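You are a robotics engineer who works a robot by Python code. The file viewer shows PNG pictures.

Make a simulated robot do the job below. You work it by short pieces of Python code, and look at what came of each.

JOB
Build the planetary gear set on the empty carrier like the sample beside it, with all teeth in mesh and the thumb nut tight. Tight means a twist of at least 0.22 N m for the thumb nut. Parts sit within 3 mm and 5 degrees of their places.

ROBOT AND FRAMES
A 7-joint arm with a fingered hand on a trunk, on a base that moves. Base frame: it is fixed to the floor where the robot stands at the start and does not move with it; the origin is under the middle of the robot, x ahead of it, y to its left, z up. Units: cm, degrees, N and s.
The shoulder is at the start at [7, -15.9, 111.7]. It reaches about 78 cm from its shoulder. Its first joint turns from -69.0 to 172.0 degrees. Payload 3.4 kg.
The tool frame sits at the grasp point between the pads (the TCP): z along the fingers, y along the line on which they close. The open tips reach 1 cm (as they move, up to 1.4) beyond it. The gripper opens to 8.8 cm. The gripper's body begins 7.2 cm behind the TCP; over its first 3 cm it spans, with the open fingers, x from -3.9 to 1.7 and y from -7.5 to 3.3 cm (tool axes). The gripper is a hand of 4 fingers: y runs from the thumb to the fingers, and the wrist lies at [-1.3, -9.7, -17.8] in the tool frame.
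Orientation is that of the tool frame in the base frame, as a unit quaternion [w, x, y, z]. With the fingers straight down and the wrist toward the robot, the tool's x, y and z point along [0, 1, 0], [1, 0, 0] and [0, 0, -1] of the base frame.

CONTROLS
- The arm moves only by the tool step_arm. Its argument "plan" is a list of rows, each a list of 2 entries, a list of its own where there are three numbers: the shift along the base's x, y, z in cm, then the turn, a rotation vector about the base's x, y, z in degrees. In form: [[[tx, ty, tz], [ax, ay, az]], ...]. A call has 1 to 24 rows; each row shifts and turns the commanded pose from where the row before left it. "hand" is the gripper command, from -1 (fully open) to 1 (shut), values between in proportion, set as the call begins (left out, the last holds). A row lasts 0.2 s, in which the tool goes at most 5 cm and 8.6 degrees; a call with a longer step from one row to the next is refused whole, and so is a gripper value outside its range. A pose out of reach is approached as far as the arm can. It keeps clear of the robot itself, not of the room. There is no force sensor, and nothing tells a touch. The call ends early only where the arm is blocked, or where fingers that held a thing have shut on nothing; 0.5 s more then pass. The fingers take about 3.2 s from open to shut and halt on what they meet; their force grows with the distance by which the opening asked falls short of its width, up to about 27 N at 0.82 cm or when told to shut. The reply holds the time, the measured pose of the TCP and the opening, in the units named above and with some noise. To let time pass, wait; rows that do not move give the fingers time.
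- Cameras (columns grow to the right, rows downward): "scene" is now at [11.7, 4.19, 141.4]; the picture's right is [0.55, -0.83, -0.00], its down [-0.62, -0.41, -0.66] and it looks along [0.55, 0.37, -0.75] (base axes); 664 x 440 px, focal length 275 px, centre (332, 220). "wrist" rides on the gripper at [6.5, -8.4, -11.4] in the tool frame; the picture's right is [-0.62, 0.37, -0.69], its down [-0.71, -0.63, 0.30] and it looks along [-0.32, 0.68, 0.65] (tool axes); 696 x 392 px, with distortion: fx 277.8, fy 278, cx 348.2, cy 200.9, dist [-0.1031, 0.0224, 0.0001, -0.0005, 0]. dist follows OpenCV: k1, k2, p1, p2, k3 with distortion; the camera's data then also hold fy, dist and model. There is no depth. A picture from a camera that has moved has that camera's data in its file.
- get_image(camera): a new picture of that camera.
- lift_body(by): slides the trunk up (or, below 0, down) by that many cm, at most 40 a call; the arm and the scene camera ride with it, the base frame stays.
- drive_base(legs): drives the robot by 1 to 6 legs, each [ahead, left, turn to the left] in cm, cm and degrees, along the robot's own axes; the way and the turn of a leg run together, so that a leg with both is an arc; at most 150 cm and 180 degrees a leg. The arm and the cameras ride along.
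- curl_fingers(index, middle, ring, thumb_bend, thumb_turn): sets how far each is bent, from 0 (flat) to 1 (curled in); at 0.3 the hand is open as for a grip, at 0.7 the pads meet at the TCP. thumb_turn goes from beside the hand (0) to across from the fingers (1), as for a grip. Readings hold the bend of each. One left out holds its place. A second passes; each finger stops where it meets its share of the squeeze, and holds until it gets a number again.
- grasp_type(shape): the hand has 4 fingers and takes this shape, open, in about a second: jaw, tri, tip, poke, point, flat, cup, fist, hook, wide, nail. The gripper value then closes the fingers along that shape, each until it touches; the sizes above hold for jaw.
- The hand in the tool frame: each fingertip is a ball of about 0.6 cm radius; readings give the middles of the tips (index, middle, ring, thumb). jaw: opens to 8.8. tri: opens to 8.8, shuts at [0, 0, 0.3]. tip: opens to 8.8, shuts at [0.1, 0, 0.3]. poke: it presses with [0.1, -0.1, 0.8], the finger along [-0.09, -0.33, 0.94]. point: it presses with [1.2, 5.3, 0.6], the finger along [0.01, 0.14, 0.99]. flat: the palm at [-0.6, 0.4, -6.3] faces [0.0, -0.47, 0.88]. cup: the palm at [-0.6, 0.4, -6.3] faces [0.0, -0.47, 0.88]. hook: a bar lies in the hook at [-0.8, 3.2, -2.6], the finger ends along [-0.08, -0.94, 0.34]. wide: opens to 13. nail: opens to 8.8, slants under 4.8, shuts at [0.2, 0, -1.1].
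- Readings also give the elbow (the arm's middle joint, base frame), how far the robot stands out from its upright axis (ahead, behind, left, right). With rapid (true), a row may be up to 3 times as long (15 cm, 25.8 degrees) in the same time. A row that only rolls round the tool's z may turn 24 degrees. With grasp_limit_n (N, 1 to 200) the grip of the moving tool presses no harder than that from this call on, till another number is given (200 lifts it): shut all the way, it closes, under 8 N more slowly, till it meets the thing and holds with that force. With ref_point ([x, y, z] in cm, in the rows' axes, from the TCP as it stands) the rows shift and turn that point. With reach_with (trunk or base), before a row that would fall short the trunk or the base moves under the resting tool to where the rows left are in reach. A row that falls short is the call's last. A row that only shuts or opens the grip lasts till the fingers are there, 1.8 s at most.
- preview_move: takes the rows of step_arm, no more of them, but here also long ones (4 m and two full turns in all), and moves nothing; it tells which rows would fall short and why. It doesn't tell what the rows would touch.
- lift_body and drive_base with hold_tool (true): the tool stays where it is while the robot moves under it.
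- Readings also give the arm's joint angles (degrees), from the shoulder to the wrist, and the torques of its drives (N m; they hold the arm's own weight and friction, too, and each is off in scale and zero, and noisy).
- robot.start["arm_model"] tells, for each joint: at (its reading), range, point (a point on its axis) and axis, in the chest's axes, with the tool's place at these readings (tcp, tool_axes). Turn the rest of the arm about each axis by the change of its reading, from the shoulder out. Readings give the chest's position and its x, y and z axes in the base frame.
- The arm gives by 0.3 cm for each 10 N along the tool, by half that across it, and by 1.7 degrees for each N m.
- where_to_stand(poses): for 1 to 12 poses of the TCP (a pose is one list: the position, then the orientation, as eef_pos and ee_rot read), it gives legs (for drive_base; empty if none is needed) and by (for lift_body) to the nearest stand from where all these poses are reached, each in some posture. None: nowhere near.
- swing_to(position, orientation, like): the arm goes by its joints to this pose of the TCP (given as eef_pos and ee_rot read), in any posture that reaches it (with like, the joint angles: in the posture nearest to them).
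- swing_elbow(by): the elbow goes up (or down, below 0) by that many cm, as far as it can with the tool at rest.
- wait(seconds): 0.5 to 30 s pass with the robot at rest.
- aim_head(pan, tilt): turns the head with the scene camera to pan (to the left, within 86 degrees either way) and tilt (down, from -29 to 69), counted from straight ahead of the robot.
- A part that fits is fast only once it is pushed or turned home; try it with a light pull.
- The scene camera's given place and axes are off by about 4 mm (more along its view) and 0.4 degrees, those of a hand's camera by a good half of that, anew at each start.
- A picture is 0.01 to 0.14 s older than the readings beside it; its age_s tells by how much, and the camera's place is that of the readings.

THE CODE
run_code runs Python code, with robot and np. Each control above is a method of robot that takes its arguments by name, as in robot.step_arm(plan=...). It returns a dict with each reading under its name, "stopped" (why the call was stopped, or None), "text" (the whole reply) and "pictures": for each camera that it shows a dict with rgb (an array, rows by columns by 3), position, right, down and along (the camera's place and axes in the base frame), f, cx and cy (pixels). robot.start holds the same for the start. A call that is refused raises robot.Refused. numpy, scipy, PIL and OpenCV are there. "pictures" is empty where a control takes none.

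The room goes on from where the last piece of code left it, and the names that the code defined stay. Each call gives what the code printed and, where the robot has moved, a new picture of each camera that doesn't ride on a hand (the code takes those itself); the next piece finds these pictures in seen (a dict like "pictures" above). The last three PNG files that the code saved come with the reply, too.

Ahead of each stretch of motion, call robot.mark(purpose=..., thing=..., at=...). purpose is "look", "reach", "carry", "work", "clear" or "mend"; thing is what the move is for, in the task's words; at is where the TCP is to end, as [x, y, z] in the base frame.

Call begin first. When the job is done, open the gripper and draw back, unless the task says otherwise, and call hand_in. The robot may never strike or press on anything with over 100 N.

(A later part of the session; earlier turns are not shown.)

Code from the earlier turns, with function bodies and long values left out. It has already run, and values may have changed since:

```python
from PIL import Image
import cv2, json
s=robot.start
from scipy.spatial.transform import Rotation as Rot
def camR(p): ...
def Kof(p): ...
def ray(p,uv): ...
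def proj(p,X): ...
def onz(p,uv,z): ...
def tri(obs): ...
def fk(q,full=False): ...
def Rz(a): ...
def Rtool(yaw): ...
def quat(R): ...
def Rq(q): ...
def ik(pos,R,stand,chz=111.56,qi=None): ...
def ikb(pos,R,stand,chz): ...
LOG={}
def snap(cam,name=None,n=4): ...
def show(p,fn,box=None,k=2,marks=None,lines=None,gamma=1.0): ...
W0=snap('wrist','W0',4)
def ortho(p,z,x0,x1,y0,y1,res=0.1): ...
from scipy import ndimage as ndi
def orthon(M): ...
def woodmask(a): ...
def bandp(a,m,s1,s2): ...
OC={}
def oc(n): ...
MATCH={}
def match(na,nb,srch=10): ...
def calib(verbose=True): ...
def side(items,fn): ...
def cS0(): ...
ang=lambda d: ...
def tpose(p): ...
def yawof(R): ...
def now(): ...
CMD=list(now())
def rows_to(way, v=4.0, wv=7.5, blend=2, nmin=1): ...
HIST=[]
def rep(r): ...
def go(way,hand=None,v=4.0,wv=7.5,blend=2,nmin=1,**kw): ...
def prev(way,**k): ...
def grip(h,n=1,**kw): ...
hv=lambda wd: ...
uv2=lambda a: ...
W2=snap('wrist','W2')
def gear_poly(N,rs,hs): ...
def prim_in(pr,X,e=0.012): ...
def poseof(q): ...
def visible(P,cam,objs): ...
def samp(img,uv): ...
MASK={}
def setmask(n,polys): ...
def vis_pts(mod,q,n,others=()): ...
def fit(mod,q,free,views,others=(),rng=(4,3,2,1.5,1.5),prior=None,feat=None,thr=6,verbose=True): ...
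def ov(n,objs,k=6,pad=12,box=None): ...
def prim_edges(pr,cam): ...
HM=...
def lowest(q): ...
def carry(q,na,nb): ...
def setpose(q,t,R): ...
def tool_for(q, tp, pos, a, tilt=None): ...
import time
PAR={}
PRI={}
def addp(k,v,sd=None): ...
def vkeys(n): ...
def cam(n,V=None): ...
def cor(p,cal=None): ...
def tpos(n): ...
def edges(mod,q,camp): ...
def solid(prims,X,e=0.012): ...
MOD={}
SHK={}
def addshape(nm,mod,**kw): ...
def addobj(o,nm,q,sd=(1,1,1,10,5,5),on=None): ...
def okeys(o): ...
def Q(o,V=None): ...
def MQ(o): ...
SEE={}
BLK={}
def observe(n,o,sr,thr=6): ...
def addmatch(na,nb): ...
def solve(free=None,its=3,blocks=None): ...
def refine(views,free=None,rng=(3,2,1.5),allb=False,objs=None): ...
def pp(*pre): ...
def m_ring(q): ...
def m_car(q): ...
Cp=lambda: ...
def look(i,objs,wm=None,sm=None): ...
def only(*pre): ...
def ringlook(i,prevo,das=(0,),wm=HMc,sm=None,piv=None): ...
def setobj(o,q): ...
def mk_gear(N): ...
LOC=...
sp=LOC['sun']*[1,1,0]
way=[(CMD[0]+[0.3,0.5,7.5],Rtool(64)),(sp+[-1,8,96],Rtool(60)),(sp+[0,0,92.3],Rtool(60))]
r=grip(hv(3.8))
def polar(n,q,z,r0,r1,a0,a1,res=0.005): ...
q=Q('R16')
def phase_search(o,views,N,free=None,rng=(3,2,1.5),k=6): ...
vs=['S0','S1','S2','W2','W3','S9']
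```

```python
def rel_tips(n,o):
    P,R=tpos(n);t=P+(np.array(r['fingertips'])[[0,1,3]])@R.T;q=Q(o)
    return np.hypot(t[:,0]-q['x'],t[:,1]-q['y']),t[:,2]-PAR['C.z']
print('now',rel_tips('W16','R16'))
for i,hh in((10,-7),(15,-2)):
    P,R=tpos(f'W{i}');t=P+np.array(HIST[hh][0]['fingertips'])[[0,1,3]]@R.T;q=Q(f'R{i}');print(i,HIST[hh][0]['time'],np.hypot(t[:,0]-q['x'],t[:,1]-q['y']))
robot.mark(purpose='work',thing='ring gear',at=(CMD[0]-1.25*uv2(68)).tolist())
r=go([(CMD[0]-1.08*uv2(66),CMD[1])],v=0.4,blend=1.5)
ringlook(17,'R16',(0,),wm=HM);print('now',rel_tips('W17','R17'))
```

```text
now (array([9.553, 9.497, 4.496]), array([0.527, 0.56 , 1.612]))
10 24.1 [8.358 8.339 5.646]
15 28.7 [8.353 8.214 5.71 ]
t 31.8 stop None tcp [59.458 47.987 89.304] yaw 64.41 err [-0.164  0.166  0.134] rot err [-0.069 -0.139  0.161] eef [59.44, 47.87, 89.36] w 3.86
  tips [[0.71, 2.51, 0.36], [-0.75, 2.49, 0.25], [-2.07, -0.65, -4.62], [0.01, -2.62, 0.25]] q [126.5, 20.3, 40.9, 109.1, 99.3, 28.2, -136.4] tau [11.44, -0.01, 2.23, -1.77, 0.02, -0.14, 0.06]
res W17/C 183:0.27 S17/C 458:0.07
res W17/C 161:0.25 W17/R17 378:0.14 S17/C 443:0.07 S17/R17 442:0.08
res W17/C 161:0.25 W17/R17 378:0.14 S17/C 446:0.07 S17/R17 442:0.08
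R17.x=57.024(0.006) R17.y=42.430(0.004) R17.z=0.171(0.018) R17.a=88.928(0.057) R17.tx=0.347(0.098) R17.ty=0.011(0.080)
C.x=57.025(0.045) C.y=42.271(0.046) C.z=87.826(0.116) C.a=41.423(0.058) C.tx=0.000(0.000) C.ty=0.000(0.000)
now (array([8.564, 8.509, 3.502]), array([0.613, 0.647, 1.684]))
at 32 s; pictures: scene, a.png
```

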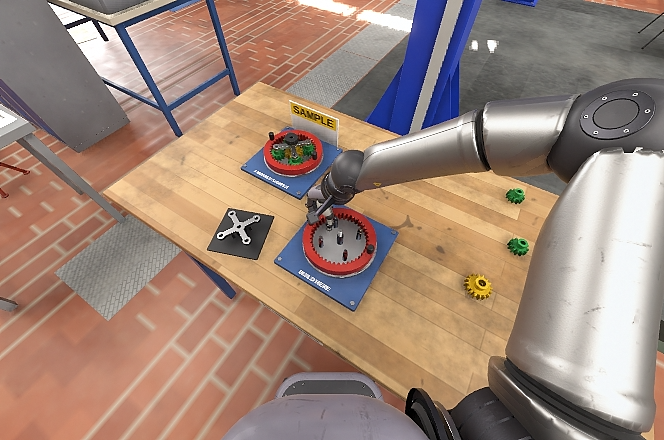

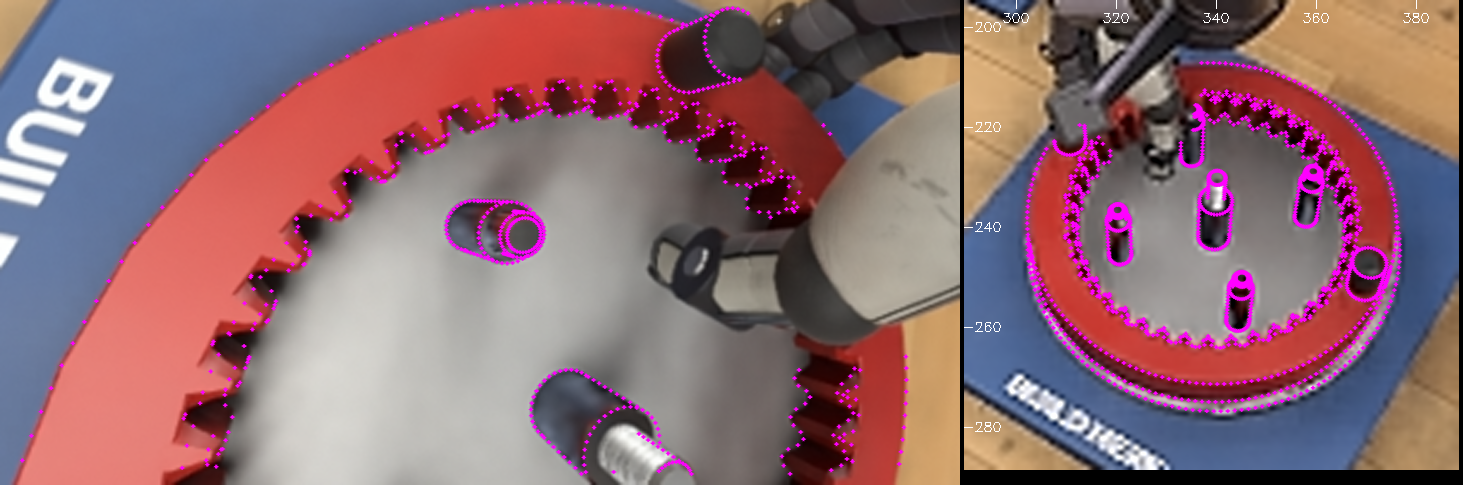

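```python
r=go([(CMD[0]-0.19*uv2(75),CMD[1])],v=0.15,blend=1)
HM2=[[(298,280),(360,278),(372,255),(400,225),(440,212),(696,212),(696,392),(440,392),(440,315),(400,338),(375,342),(330,332),(298,310)],HM[1]]
ringlook(18,'R17',(0,),wm=HM2);print('now',rel_tips('W18','R18'))
```

```text
t 32.7 stop None tcp [59.343 47.837 89.206] yaw 64.49 err [-0.229  0.201  0.036] rot err [-0.193 -0.048  0.229] eef [59.48, 47.79, 89.31] w 3.94
  tips [[0.73, 2.6, 0.42], [-0.79, 2.62, 0.28], [-2.07, -0.65, -4.62], [0.01, -2.62, 0.25]] q [126.8, 20.6, 40.7, 109.6, 99.1, 28.1, -136.3] tau [11.27, 0.36, 2.12, -1.48, 0.0, -0.02, 0.07]
res W18/C 184:0.23 S18/C 457:0.08
res W18/C 170:0.18 W18/R18 374:0.22 S18/C 448:0.07 S18/R18 434:0.08
res W18/C 174:0.19 W18/R18 374:0.23 S18/C 446:0.07 S18/R18 438:0.08
R18.x=57.040(0.004) R18.y=42.405(0.004) R18.z=0.105(0.013) R18.a=88.812(0.056) R18.tx=0.193(0.097) R18.ty=0.103(0.074)
C.x=57.025(0.045) C.y=42.271(0.046) C.z=87.826(0.116) C.a=41.423(0.058) C.tx=0.000(0.000) C.ty=0.000(0.000)
now (array([8.481, 8.479, 3.345]), array([0.501, 0.552, 1.663]))
at 33 s; pictures: scene, a.png
```

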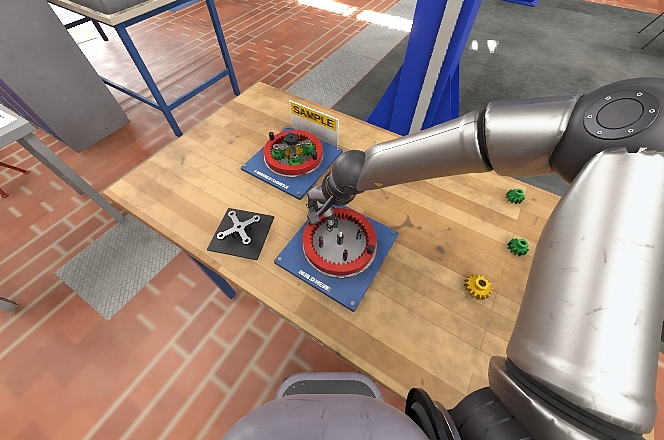

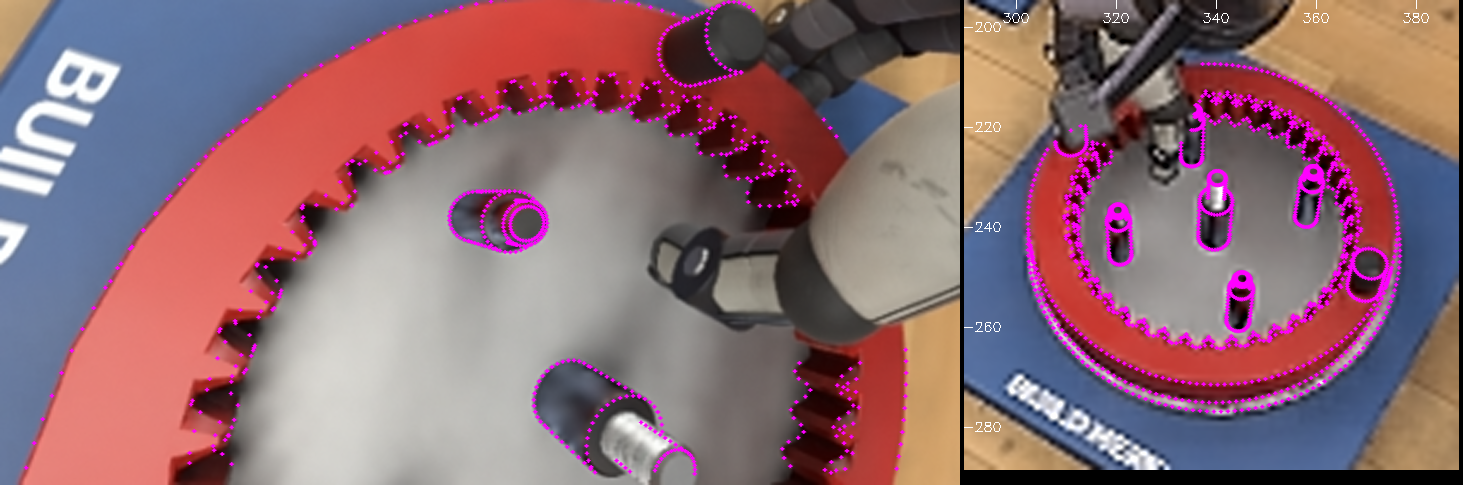

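```python
r=go([(CMD[0]-0.13*uv2(85),CMD[1])],v=0.15,blend=1)
ringlook(19,'R18',(0,),wm=HM2);print('now',rel_tips('W19','R19'))
```

```text
t 33.3 stop None tcp [59.37  47.783 89.233] yaw 64.48 err [-0.191  0.275  0.063] rot err [-0.209 -0.034  0.22 ] eef [59.5, 47.77, 89.32] w 3.9
  tips [[0.65, 2.52, 0.25], [-0.66, 2.59, 0.26], [-2.07, -0.65, -4.62], [0.01, -2.62, 0.25]] q [126.8, 20.7, 40.8, 109.6, 99.2, 28.2, -136.3] tau [11.12, -0.01, 2.2, -1.19, 0.02, -0.04, 0.06]
res W19/C 187:0.24 S19/C 455:0.08
res W19/C 181:0.24 W19/R19 379:0.16 S19/C 443:0.07 S19/R19 455:0.09
res W19/C 180:0.25 W19/R19 379:0.15 S19/C 442:0.07 S19/R19 454:0.09
R19.x=57.001(0.004) R19.y=42.282(0.004) R19.z=0.095(0.013) R19.a=88.809(0.055) R19.tx=0.126(0.096) R19.ty=0.026(0.074)
C.x=57.025(0.045) C.y=42.271(0.046) C.z=87.826(0.116) C.a=41.423(0.058) C.tx=0.000(0.000) C.ty=0.000(0.000)
now (array([8.514, 8.539, 3.435]), array([0.683, 0.59 , 1.673]))
at 34 s; pictures: scene, a.png
```

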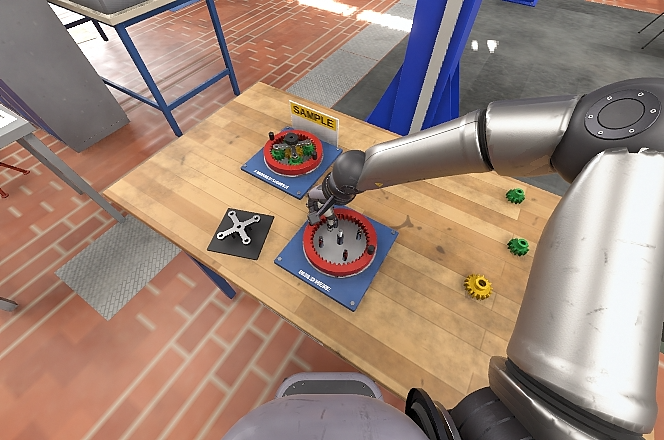

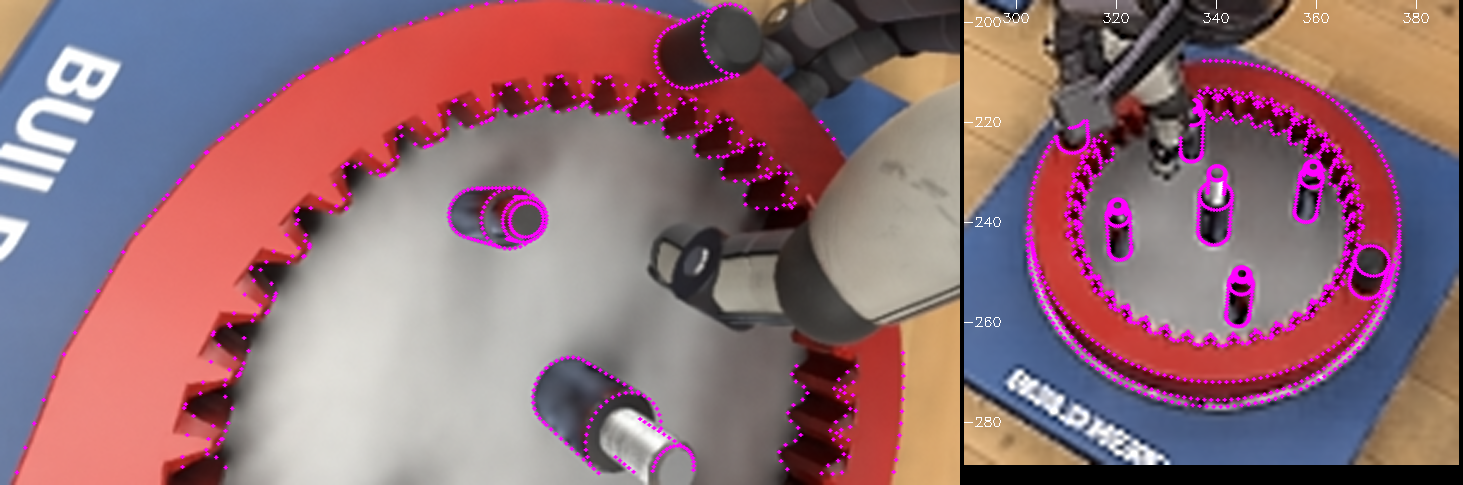

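```python
def prevs(way):
    pts=[(CMD[0],CMD[1])]+[(np.array(a,float),b) for a,b in way]
    plan=[[(b-a).tolist(),np.degrees(Rot.from_matrix(Rb@Ra.T).as_rotvec()).tolist()] for (a,Ra),(b,Rb) in zip(pts[:-1],pts[1:])]
    return robot.preview_move(plan=plan)['text'].split('\n')[0][:150]
up=[(CMD[0]+0.7*uv2(65)+[0,0,0.3],CMD[1]),(CMD[0]+0.9*uv2(65)+[0,0,6.5],Rtool(62))]
LOC['nut']=onz(cam('S1'),(543,343),PAR['Z']+2.1)
for k in LOC:
    sp=LOC[k]*[1,1,0]
    for y in (-30,-10,10,25,40):
        print(k,y,prevs(up+[(sp+[0,0,94],Rtool(y)),(sp+[0,0,88.5],Rtool(y))]))
```

```text
sun -30 would fall short: row 3, 4 (row 3: joint 4 at its end (1 is at the shoulder); short by 18.9 cm and 49.0 degrees; the last pose is in reach with the tr
sun -10 would fall short: row 3, 4 (row 3: joint 4 at its end (1 is at the shoulder); short by 18.8 cm and 38.0 degrees; the last pose is in reach with the tr
sun 10 would fall short: row 3, 4 (row 3: joint 4 at its end (1 is at the shoulder); short by 17.9 cm and 27.0 degrees; the last pose is in reach with the tr
sun 25 would fall short: row 3, 4 (row 3: joint 1, 4 at its end (1 is at the shoulder); short by 16.8 cm and 18.0 degrees; the last pose is in reach with the
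sun 40 would fall short: row 3, 4 (row 3: joint 1, 4 at its end (1 is at the shoulder); short by 14.4 cm and 9.0 degrees; another posture of the arm reaches 
g1 -30 would fall short: row 3, 4 (row 3: joint 4 at its end (1 is at the shoulder); short by 45.7 cm and 72.0 degrees; the last pose is in reach with the tr
g1 -10 would fall short: row 3, 4 (row 3: joint 4 at its end (1 is at the shoulder); short by 45.5 cm and 56.0 degrees; the last pose is in reach with the tr
g1 10 would fall short: row 3, 4 (row 3: joint 4 at its end (1 is at the shoulder); short by 45.2 cm and 40.0 degrees; another posture of the arm reaches th
g1 25 would fall short: row 3, 4 (row 3: joint 4 at its end (1 is at the shoulder); short by 44.9 cm and 29.0 degrees; another posture of the arm reaches th
g1 40 would fall short: row 3, 4 (row 3: joint 4 at its end (1 is at the shoulder); short by 44.6 cm and 16.0 degrees; another posture of the arm reaches th
g2 -30 every row is in reach
g2 -10 every row is in reach
g2 10 every row is in reach
g2 25 every row is in reach
g2 40 every row is in reach
g3 -30 every row is in reach
g3 -10 every row is in reach
g3 10 every row is in reach
g3 25 would fall short: row 3, 4 (row 3: joint 7 at its end (1 is at the shoulder); short by 5.1 cm and 3.0 degrees; another posture of the arm reaches the 
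g3 40 would fall short: row 3, 4 (row 3: joint 7 at its end (1 is at the shoulder); short by 18.5 cm and 8.0 degrees; another posture of the arm reaches the
g4 -30 every row is in reach
g4 -10 every row is in reach
g4 10 every row is in reach
g4 25 would fall short: row 3, 4 (row 3: joint 7 at its end (1 is at the shoulder); short by 29.2 cm and 16.0 degrees; another posture of the arm reaches th
g4 40 would fall short: row 3, 4 (row 3: joint 1, 7 at its end (1 is at the shoulder); short by 36.7 cm and 12.0 degrees; another posture of the arm reaches
nut -30 would fall short: row 3, 4 (row 3: joint 4 at its end (1 is at the shoulder); short by 33.8 cm and 65.0 degrees; the last pose is in reach with the tr
nut -10 would fall short: row 3, 4 (row 3: joint 4 at its end (1 is at the shoulder); short by 33.6 cm and 50.0 degrees; the last pose is in reach with the tr
nut 10 would fall short: row 3, 4 (row 3: joint 4 at its end (1 is at the shoulder); short by 33.3 cm and 36.0 degrees; the last pose is in reach with the tr
nut 25 would fall short: row 3, 4 (row 3: joint 4 at its end (1 is at the shoulder); short by 32.7 cm and 25.0 degrees; another posture of the arm reaches th
nut 40 would fall short: row 3, 4 (row 3: joint 4 at its end (1 is at the shoulder); short by 31.9 cm and 15.0 degrees; another posture of the arm reaches th
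at 34 s; pictures: scene
```

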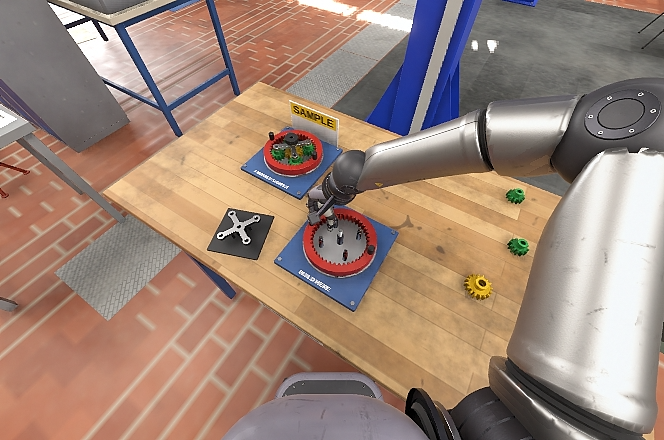

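```python
for o in('g2','g4','g1'): addobj(o,'pl',dict(x=LOC[o][0],y=LOC[o][1],z=0,a=0),(1,1,None,30,None,None),'Z')
addobj('sun','sun',dict(x=LOC['sun'][0],y=LOC['sun'][1],z=0,a=0),(1,1,None,30,None,None),'Z')
for o,vs,N in(('g2',['S0','S1','S19'],12),('g4',['S0','S1','W0'],12),('g1',['S0'],12),('sun',['S0','S1','S19'],16)):
    for n in vs: SEE[n]=SEE.get(n,[])+[o]
    phase_search(o,vs,N);refine(vs,only(o),rng=(1.5,),objs=[o]);pp(o+'.')
solve();solve();pp('w','s','Z','C.','R19.','pl:','sun:','car:')
P,R=tpos('W2');tp_=np.array([[0.69,2.91,0.31],[-0.68,2.83,0.22],[0,-3.02,0.17]])
print(proj(cam('W2'),P+tp_@R.T)-np.array([(346.5,212.5),(359.5,229),(310.5,301.5)]))
def balls(n,tips,rad=0.6,d=(0,0,0)):
    P,R=tpos(n);p=cam(n);L=[]
    for t in np.array(tips)+d:
        c=P+R@t;v=c-p['position'];v/=np.linalg.norm(v);a=np.cross(v,[0,0,1]);a/=np.linalg.norm(a);b=np.cross(v,a)
        th=np.linspace(0,2*np.pi,40);L.append(proj(p,c+rad*(np.outer(np.cos(th),a)+np.outer(np.sin(th),b))))
    return L
side([(W2,(285,190,400,330),6,dict(lines=balls('W2',tp_))),(W0,(265,170,410,370),5,dict(lines=balls('W0',s['fingertips'])))],'a.png')
```

```text
27.2:364  27.2:363  11.9:308  27.1:365  27.2:364  27.1:364  
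res S0/g2 105:0.07 S1/g2 145:0.06 S19/g2 145:0.07
g2.x=75.550(0.017) g2.y=7.015(0.016) g2.z=0.000(0.000) g2.a=27.169(0.826) g2.tx=0.000(0.000) g2.ty=0.000(0.000)
26.4:349  26.3:347  26.5:352  24.8:358  26.3:357  26.3:350  
res S0/g4 104:0.04 S1/g4 137:0.11 W0/g4 164:0.11
g4.x=87.046(0.015) g4.y=-11.077(0.012) g4.z=0.000(0.000) g4.a=25.884(0.612) g4.tx=0.000(0.000) g4.ty=0.000(0.000)
0.4:163  0.4:163  0.5:163  15.5:123  0.4:162  0.3:162  
res S0/g1 175:0.06
g1.x=47.301(0.020) g1.y=-8.445(0.016) g1.z=0.000(0.000) g1.a=0.417(0.785) g1.tx=0.000(0.000) g1.ty=0.000(0.000)
16.0:441  4.4:388  14.8:432  15.6:423  15.7:423  15.9:422  
res S0/sun 138:0.11 S1/sun 192:0.12 S19/sun 191:0.14
sun.x=61.850(0.013) sun.y=13.013(0.010) sun.z=0.000(0.000) sun.a=-6.576(0.352) sun.tx=0.000(0.000) sun.ty=0.000(0.000)
w0=-0.306(0.074) w1=-0.235(0.052) w2=0.009(0.082) w3=0.131(0.047) w4=0.278(0.040) w5=0.130(0.043) w6=-1.301(0.160) w7=-0.340(0.154) wf=-0.001(0.001)
s0=0.357(0.048) s1=0.264(0.084) s2=-0.436(0.102) s3=-0.015(0.035) s4=-0.334(0.036) s5=0.199(0.036) s6=-0.484(0.159) s7=-0.367(0.172) sf=0.000(0.000)
Z=85.916(0.111)
C.x=57.053(0.031) C.y=42.224(0.034) C.z=87.822(0.111) C.a=41.473(0.049) C.tx=0.000(0.000) C.ty=0.000(0.000)
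R19.x=57.021(0.031) R19.y=42.235(0.034) R19.z=0.137(0.014) R19.a=88.834(0.071) R19.tx=0.106(0.094) R19.ty=0.167(0.076)
pl:r0=1.483(0.017) pl:r2=2.010(0.009) pl:h0=0.205(0.029) pl:h1=0.191(0.018) pl:h2=0.089(0.015) pl:cb=0.048(0.019) pl:h=1.480(0.015) pl:ch=0.227(0.017) pl:r3=1.934(0.021) pl:h3=0.149(0.019) pl:h4=0.047(0.016) pl:rh=0.988(0.007) pl:hh=2.647(0.014) pl:ri=0.498(0.010)
sun:r0=2.072(0.024) sun:r2=2.611(0.019) sun:h0=0.222(0.034) sun:h1=0.181(0.023) sun:h2=0.068(0.023) sun:cb=0.139(0.053) sun:h=1.625(0.057) sun:ch=0.246(0.070) sun:r3=2.562(0.046) sun:h3=0.146(0.032) sun:h4=0.043(0.019) sun:rh=1.196(0.015) sun:hh=2.758(0.047) sun:ri=0.709(0.017)
car:rd=8.167(0.005) car:rc=0.696(0.001) car:hc=3.032(0.008) car:rs=0.377(0.003) car:hs=4.802(0.013) car:rp=4.202(0.002) car:r1=0.493(0.001) car:h1=2.964(0.007) car:r2=0.339(0.001) car:h2=3.869(0.007) car:r3=0.254(0.001)
[[ 1.153  0.367]
 [ 2.053 -0.539]
 [ 2.662  0.644]]
at 34 s; pictures: a.png
```

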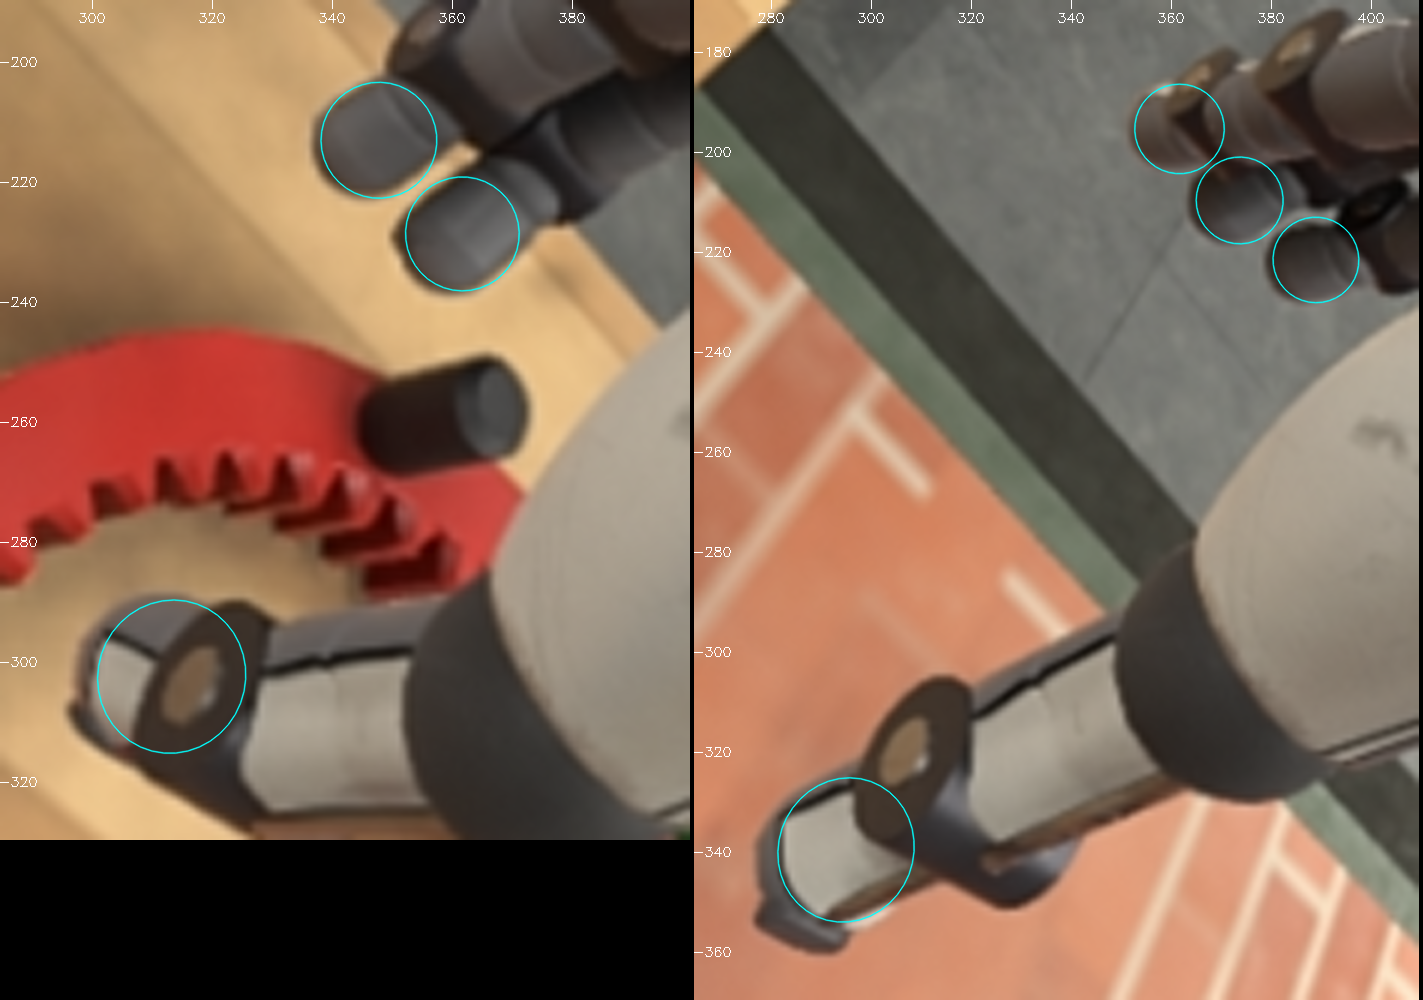

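```python
DT=np.array([0.03,-0.02,0.05])
xy=lambda o:np.array([PAR[o+'.x'],PAR[o+'.y'],0.])
def gpose(o,yw,hg=2.22,off=(0,0,0)):
    Rg=Rtool(yw);return xy(o)+[0,0,PAR['Z']+hg]-Rg@(DT+[0,0,0.27]+off),Rg
G,Rg=gpose('g2',38)
way=up+[(G+[-5,8,7],Rtool(44)),(G+[0,0,3.5],Rg)]
print(prevs(way+[(G,Rg)]))
robot.mark(purpose='clear',thing='ring gear',at=up[1][0].tolist())
r=go(up,v=2.0,blend=1)
ringlook(20,'R19',(0,),wm=HM2)
robot.mark(purpose='reach',thing='planet gear',at=G.tolist())
r=go(way[2:],v=4,blend=2,hand=hv(3.4))
look(21,['g2'],HM2);SEE['S21']=['C','R20']
show(LOG['W21'],'b.png',(200,180,420,340),6)
```

```text
every row is in reach
t 35.1 stop None tcp [59.737 48.504 95.774] yaw 61.84 err [-0.205  0.181  0.104] rot err [ 0.211  0.071 -0.158] eef [59.71, 48.56, 95.75] w 3.78
  tips [[0.82, 2.47, 0.45], [-0.66, 2.59, 0.26], [-2.07, -0.65, -4.62], [0.01, -2.62, 0.25]] q [140.2, 21.1, 37.9, 118.1, 83.0, 22.9, -115.2] tau [10.07, 0.01, 1.5, -2.07, -0.23, -0.25, 0.12]
res W20/C 312:0.24 S20/C 458:0.06
res W20/C 300:0.23 W20/R20 399:0.13 S20/C 449:0.06 S20/R20 450:0.09
res W20/C 302:0.24 W20/R20 399:0.13 S20/C 451:0.06 S20/R20 450:0.09
R20.x=56.957(0.005) R20.y=42.242(0.004) R20.z=0.255(0.015) R20.a=88.724(0.058) R20.tx=0.481(0.105) R20.ty=0.427(0.089)
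C.x=57.053(0.031) C.y=42.224(0.034) C.z=87.822(0.111) C.a=41.473(0.049) C.tx=0.000(0.000) C.ty=0.000(0.000)
t 39.5 stop None tcp [75.463  7.158 91.923] yaw 37.92 err [-0.139  0.18  -0.033] rot err [ 0.066 -0.014 -0.077] eef [75.44, 7.17, 92.13] w 3.4
  tips [[0.76, 2.35, 0.34], [-0.71, 2.3, 0.34], [-2.07, -0.65, -4.62], [-0.02, -2.42, 0.3]] q [151.7, 24.9, -44.4, 108.5, 72.6, -36.6, -120.1] tau [6.75, -7.54, -1.51, -3.33, 0.18, -0.26, 0.14]
at 40 s; pictures: scene, a.png, b.png
```

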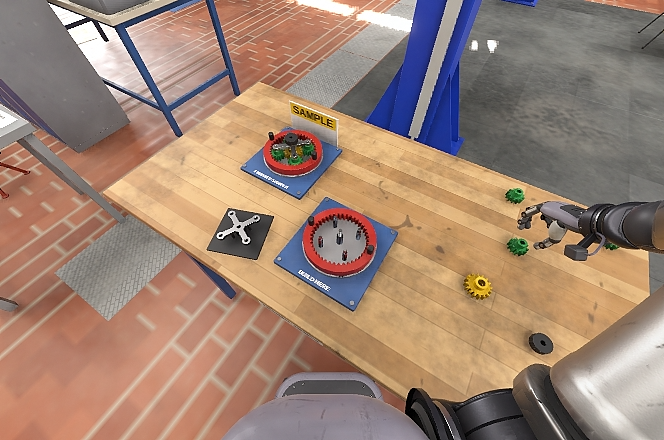

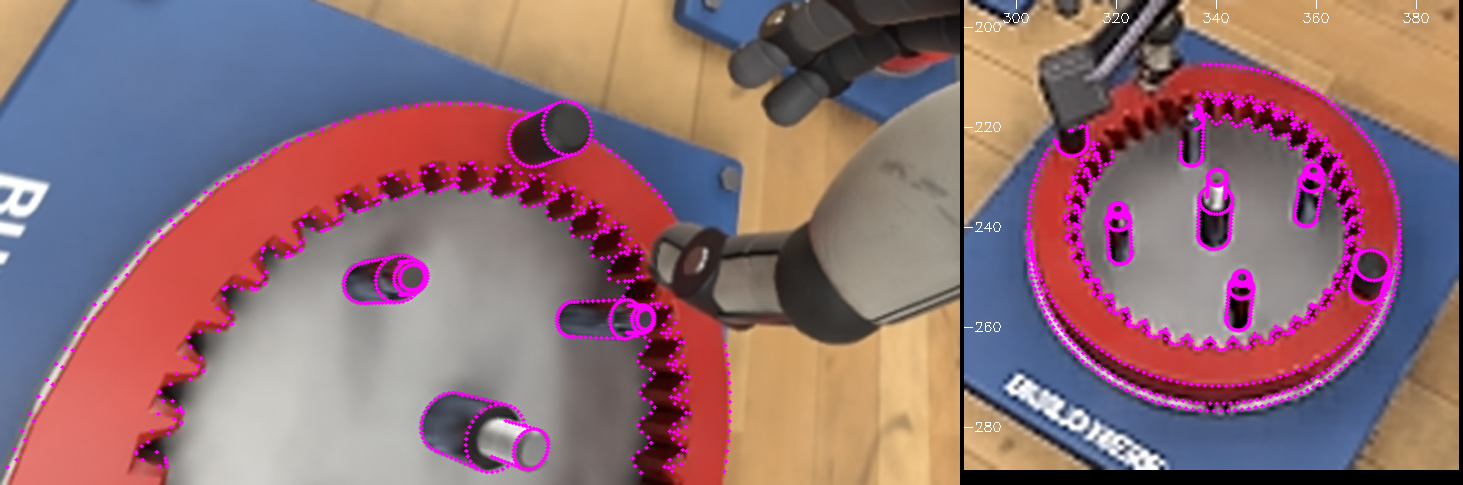

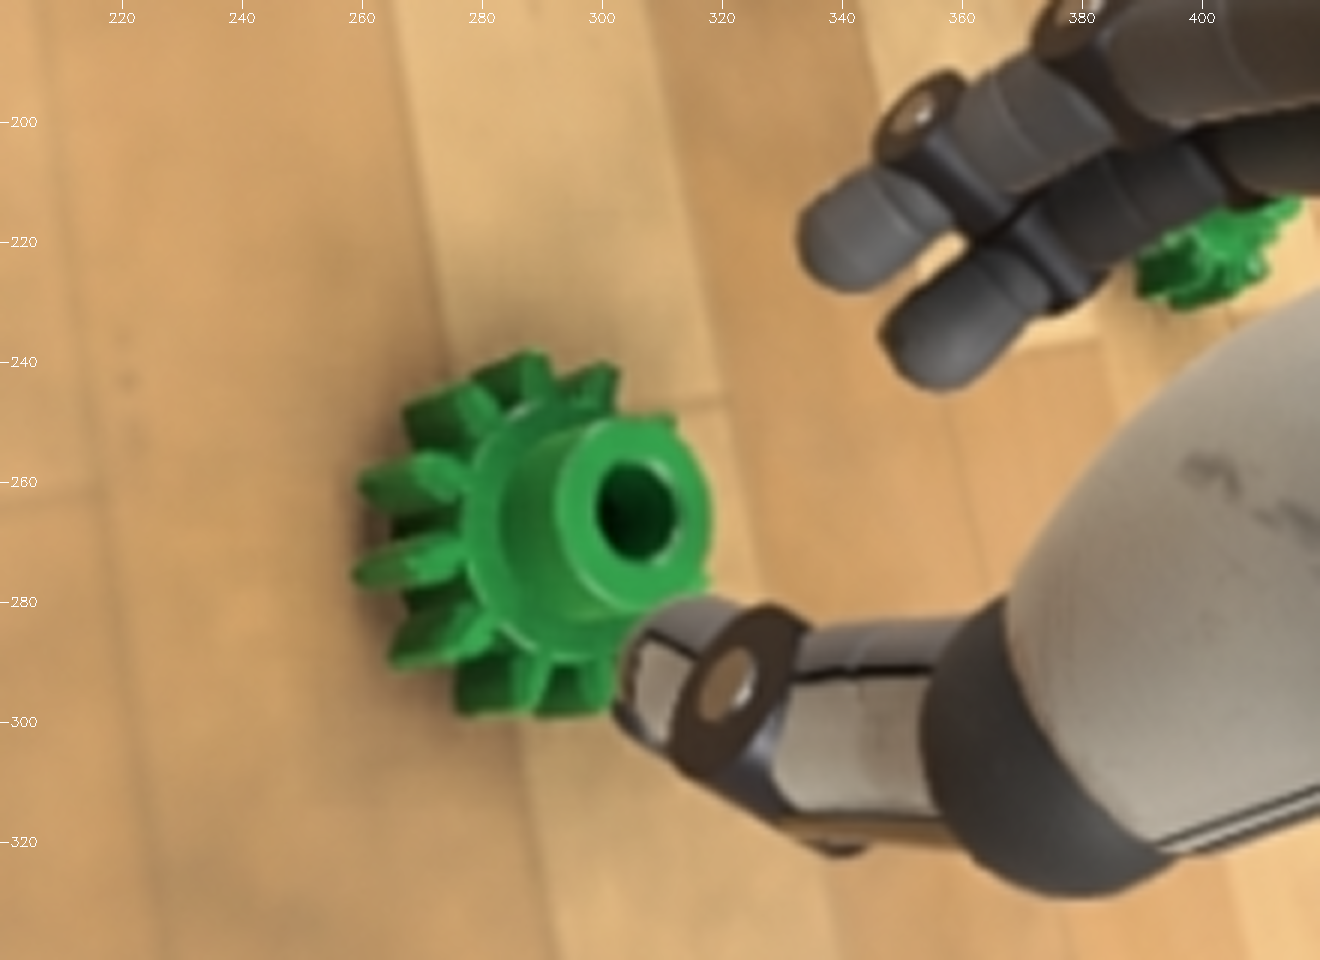

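```python
print(r['elbow'],r['chest position'])
def m_car(q):
    L=[('top',('cyl',0,0,q['rd'],-0.8,q['zd'])),('cyl',0,0,q['rc'],0,q['hc']),('nobot',('cyl',0,0,q['rs'],q['hc'],q['hs']))]
    for k in range(4):
        u=q['rp']*uv2(90*k);L+=[('cyl',u[0],u[1],q['r1'],0,q['h1']),('nobot',('cyl',u[0],u[1],q['r2'],q['h1'],q['h2']-0.1)),('top',('cyl',u[0],u[1],q['r3'],q['h2']-0.1,q['h2']))]
    return L
MOD['car']=m_car;SHK['car'].append('zd');addp('car:zd',-0.08,0.1)
PRI['w6']=(-0.5,0.15);PRI['w7']=(-0.5,0.15)
# the ring has not moved since W19
for n in('W20','S20','S21'):
    BLK.pop((n,'R20'),None);SEE[n]=['C','R19']
for n in('W17','S17'):
    BLK.pop((n,'R17'),None);SEE[n]=['C','R16']
for o in('R16','R18','R19'):
    for k in('tx','ty'): PAR[f'{o}.{k}']=0;PRI.pop(f'{o}.{k}')
for n in('W10','S10','W11','S11','W14','S14','W15','S15','W18','S18'):
    for o in SEE.pop(n): BLK.pop((n,o),None)
def handmask(n,extra=()):
    a=cv2.GaussianBlur(LOG[n]['rgb'].astype(np.float32),(0,0),0.8);sat=(a.max(2)-a.min(2))/(a.max(2)+8)
    m=ndi.binary_opening(sat<0.3,iterations=1);reg=np.zeros_like(m);reg[150:,285:]=True
    setmask(n,list(extra)+[[(330,280),(366,278),(372,255),(400,225),(440,212),(696,212),(696,392),(440,392),(440,310),(400,325),(375,332),(335,322)]])
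    MASK[n]|=ndi.binary_dilation(ndi.binary_fill_holes(m&reg),iterations=3)
handmask('W21');SEE['S21']+=['g2']
for n in('W16','W17','W19','W20'): setmask(n,HM2)
refine(['W21'],only('W21'),rng=(5,3,2))
OC.clear()
for a,b in[('S21','W21'),('W2','W21'),('W1','W21'),('W0','W21'),('S21','W20'),('W7','W20')]:
    print(match(a,b,8),end=' ')
    if (a,b) in MATCH: addmatch(a,b)
t0=time.time();refine(list(SEE),rng=(3,2,2,1.5),allb=True);print(time.time()-t0)
pp('w','s','Z','ring:','car:','pl:','C.','R19.','g2.','W20.','W21.')
side([ov('W21',[MQ('g2')],12)],'a.png');side([ov('W20',[MQ('R19'),MQ('C')],6,box=(150,270,340,392))],'b.png')
```

```text
[51.22, 8.39, 132.62] [19.46, 24.65, 111.78]
res W21/g2 198:0.24
106 52 45 25 59 37 res S0/C 434:0.07 S0/R1 505:0.09 S0/g3 83:0.08 S0/g2 109:0.07 S0/g4 109:0.04 S0/g1 170:0.05 S0/sun 139:0.07 S1/C 571:0.06 S1/R1 565:0.08 S1/g3 131:0.06 S1/g2 147:0.07 S1/g4 136:0.07 S1/sun 200:0.06 W1/R1 360:0.19 S2/C 570:0.06 S2/R2 531:0.08 S2/g3 127:0.07 W2/R2 380:0.23 W2/g3 119:0.12 W3/R2 347:0.13 W3/g3 73:0.18 W6/R6 351:0.17 S6/C 568:0.06 S6/R6 515:0.10 W7/C 281:0.16 W7/R7 321:0.21 S7/C 468:0.06 S7/R7 462:0.08 W9/C 242:0.14 W9/R9 350:0.17 S9/C 411:0.07 S9/R9 438:0.09 S9/g3 130:0.07 W12/C 253:0.12 W12/R12 363:0.13 S12/C 435:0.08 S12/R12 433:0.10 W13/C 294:0.18 W13/R13 361:0.13 S13/C 448:0.07 S13/R13 469:0.08 W16/C 201:0.13 W16/R16 359:0.16 S16/C 442:0.06 S16/R16 452:0.09 W17/C 176:0.18 W17/R16 364:0.13 S17/C 446:0.06 S17/R16 449:0.08 W19/C 189:0.17 W19/R19 384:0.14 S19/C 446:0.06 S19/R19 458:0.08 S19/g2 146:0.07 S19/sun 190:0.07 W0/g4 160:0.11 W20/C 293:0.14 W20/R19 406:0.14 S20/C 450:0.05 S20/R19 462:0.08 W21/g2 196:0.14 S21/C 483:0.05 S21/R19 549:0.07 S21/g2 147:0.07
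37.07538390159607
w0=-0.278(0.071) w1=-0.279(0.049) w2=-0.050(0.075) w3=0.144(0.043) w4=0.168(0.039) w5=0.167(0.041) w6=-0.652(0.115) w7=-0.528(0.109) wf=-0.001(0.000)
s0=0.306(0.046) s1=0.234(0.078) s2=-0.480(0.097) s3=-0.015(0.033) s4=-0.316(0.033) s5=0.235(0.033) s6=-0.666(0.152) s7=-0.335(0.165) sf=0.000(0.000)
Z=85.942(0.103)
ring:ro=7.894(0.005) ring:h=1.802(0.004) ring:ch=0.198(0.003) ring:r0=6.364(0.004) ring:r2=5.815(0.004) ring:h0=0.418(0.002) ring:h2=0.118(0.002) ring:r3=5.825(0.004) ring:h3=0.179(0.002) ring:h4=0.033(0.002) ring:rk=7.134(0.005) ring:kr=0.686(0.001) ring:hk=3.796(0.006)
car:rd=8.166(0.005) car:rc=0.696(0.001) car:hc=3.007(0.009) car:rs=0.392(0.002) car:hs=4.771(0.010) car:rp=4.200(0.002) car:r1=0.493(0.001) car:h1=2.932(0.008) car:r2=0.339(0.002) car:h2=3.843(0.008) car:r3=0.253(0.002) car:zd=-0.157(0.012)
pl:r0=1.508(0.009) pl:r2=2.026(0.006) pl:h0=0.235(0.016) pl:h1=0.246(0.009) pl:h2=0.079(0.011) pl:cb=0.138(0.016) pl:h=1.546(0.014) pl:ch=0.209(0.012) pl:r3=1.947(0.016) pl:h3=0.139(0.014) pl:h4=0.054(0.012) pl:rh=1.013(0.004) pl:hh=2.689(0.012) pl:ri=0.507(0.006)
C.x=57.051(0.031) C.y=42.256(0.033) C.z=87.923(0.103) C.a=41.498(0.046) C.tx=0.000(0.000) C.ty=0.000(0.000)
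R19.x=57.024(0.031) R19.y=42.260(0.033) R19.z=0.103(0.011) R19.a=88.793(0.045) R19.tx=0.000(0.094) R19.ty=0.000(0.076)
g2.x=75.566(0.029) g2.y=7.062(0.031) g2.z=0.000(0.000) g2.a=27.467(0.167) g2.tx=0.000(0.000) g2.ty=0.000(0.000)
W20.0=0.010(0.020) W20.1=0.005(0.021) W20.2=-0.053(0.015) W20.3=-0.110(0.036) W20.4=-0.027(0.036) W20.5=0.003(0.034)
W21.0=-0.022(0.024) W21.1=-0.017(0.022) W21.2=0.080(0.017) W21.3=-0.084(0.035) W21.4=0.010(0.039) W21.5=-0.012(0.035)
at 40 s; pictures: a.png, b.png
```

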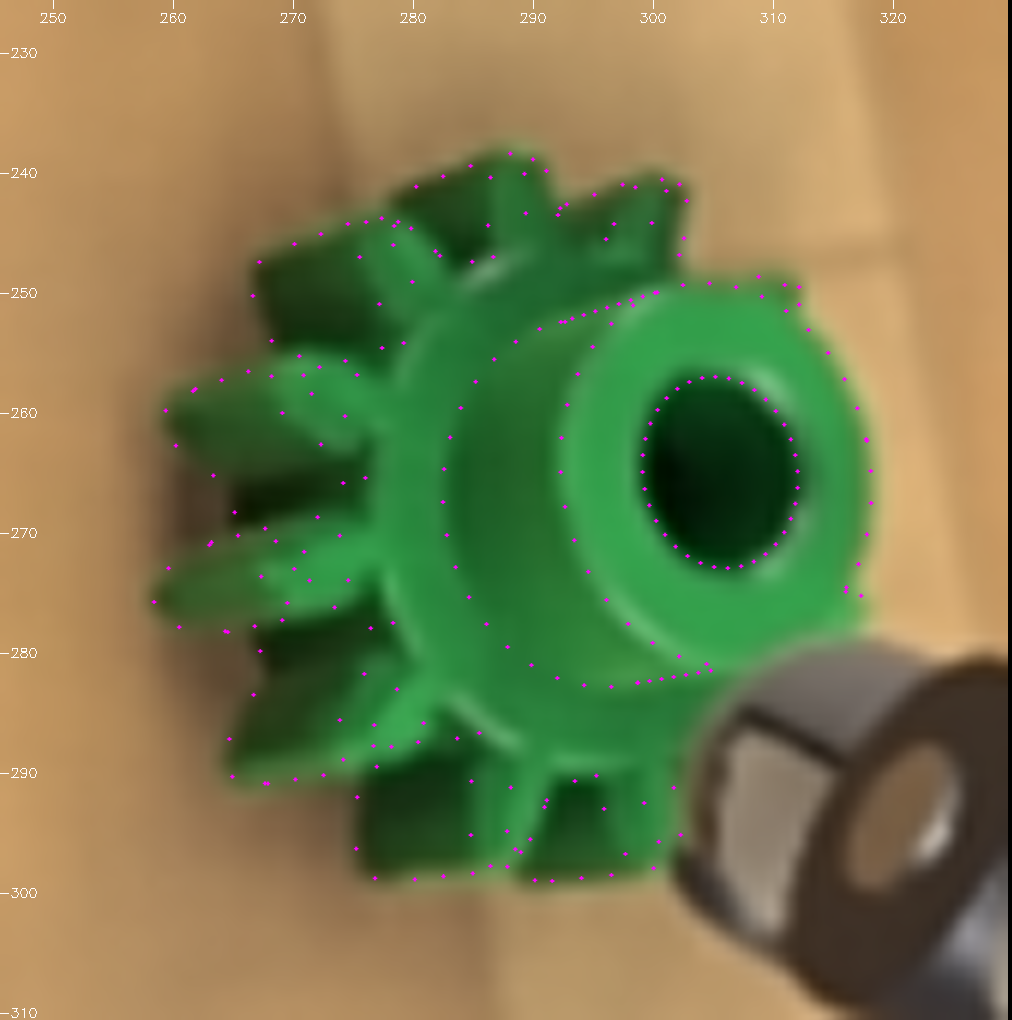

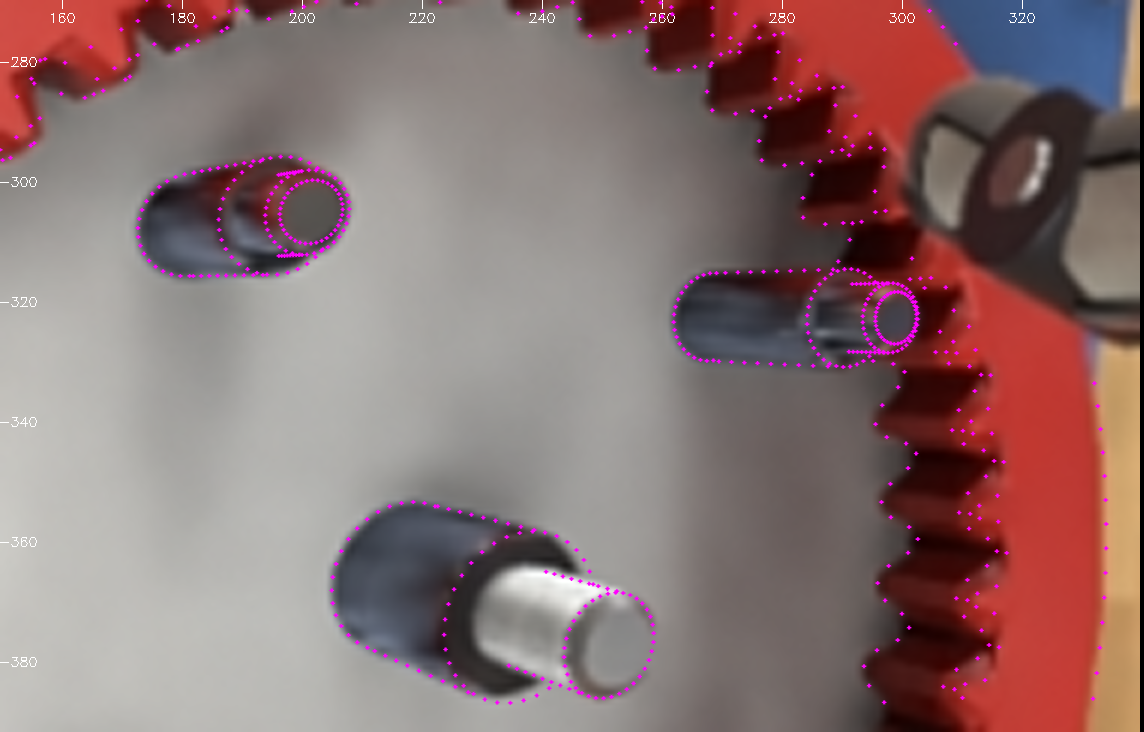

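```python
BIAS=[]
def bias(n):
    b=tpos(n)[0]-CMD[0];BIAS.append((n,CMD[0].copy(),b));print('bias',n,b,np.degrees(Rot.from_matrix(tpos(n)[1]@CMD[1].T).as_rotvec()));return b
G,Rg=gpose('g2',38,hg=2.24);b=bias('W21')
r=go([(G-b,Rg)],v=1.5,blend=1.5)
look(22,['g2']);handmask('W22');SEE['S22']=['C','R19']
refine(['W22'],only('W22'),rng=(4,3,2,1.5));bias('W22');print(tpos('W22')[0]-G)
side([ov('W22',[MQ('g2')],8,25)],'a.png')
```

```text
bias W21 [-0.161  0.163  0.047] [-0.019 -0.004 -0.089]
t 40.9 stop None tcp [75.469  6.992 88.4  ] yaw 37.86 err [-0.292  0.105 -0.055] rot err [-0.158  0.106 -0.137] eef [75.6, 7.11, 88.55] w 3.4
  tips [[0.76, 2.35, 0.34], [-0.71, 2.3, 0.34], [-2.07, -0.65, -4.62], [-0.02, -2.42, 0.3]] q [149.2, 31.2, -40.8, 107.3, 75.5, -32.1, -126.4] tau [6.77, -7.04, -1.14, -2.89, 0.28, -0.22, 0.05]
res W22/g2 176:0.19
bias W22 [-0.163  0.246  0.016] [-0.175  0.139 -0.057]
[-0.002  0.083 -0.031]
at 41 s; pictures: scene, a.png
```

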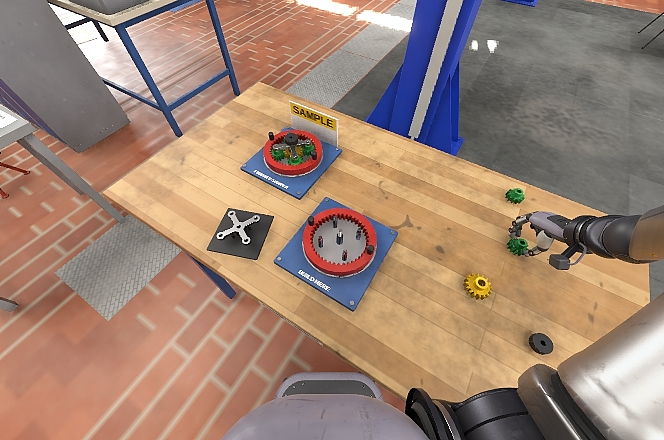

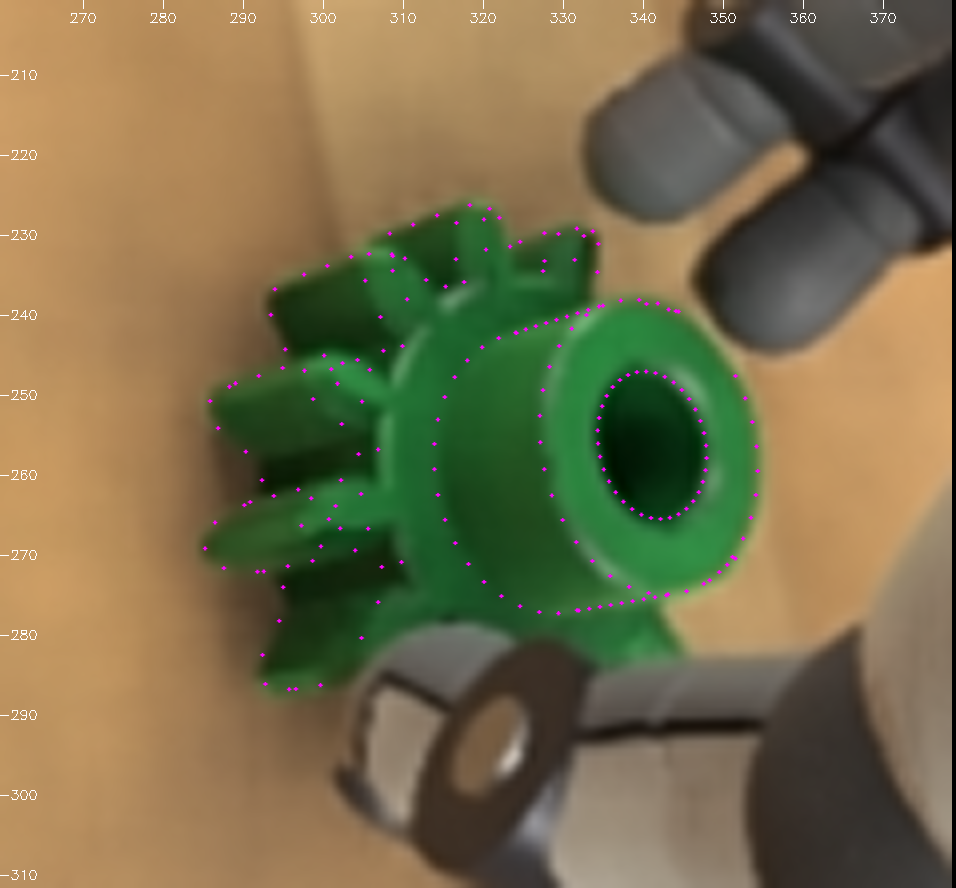

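```python
r=grip(1,grasp_limit_n=9)
def tablefix(n,refs):
    OC.pop(n,None)
    for a in refs:
        OC.pop(a,None);k=match(a,n,8)
        if (a,n) in MATCH: addmatch(a,n)
addobj('h23','pl',Q('g2'),(.3,.3,.1,10,3,3))
look(23,['h23']);handmask('W23');SEE['S23']=['C','R19']
tablefix('W22',['W21']);tablefix('W23',['W21','W22'])
refine(['W22','W23'],only('W22','W23','h23'),rng=(4,3,2,1.5));pp('h23.');bias('W23')
side([ov('W23',[MQ('h23')],8,25)],'a.png')
```

```text
t 42.3 stop None tcp [75.46   6.999 88.421] yaw 37.83 err [-0.301  0.111 -0.035] rot err [-0.096  0.102 -0.17 ] eef [75.59, 7.11, 88.57] w 2.05
  tips [[0.67, 1.36, 0.25], [-0.64, 1.69, 0.26], [-2.1, -0.54, -4.94], [0.13, -1.23, 0.11]] q [149.3, 31.2, -40.8, 107.3, 75.5, -32.1, -126.4] tau [7.92, -7.91, -1.57, -2.27, 0.16, -0.19, 0.11]
res W22/g2 177:0.21 W23/h23 139:0.14
h23.x=75.824(0.021) h23.y=7.155(0.010) h23.z=86.000(0.027) h23.a=29.361(0.267) h23.tx=0.380(0.282) h23.ty=-0.575(0.338)
bias W23 [-0.185  0.264  0.045] [-0.029 -0.001 -0.064]
at 42 s; pictures: scene, a.png
```

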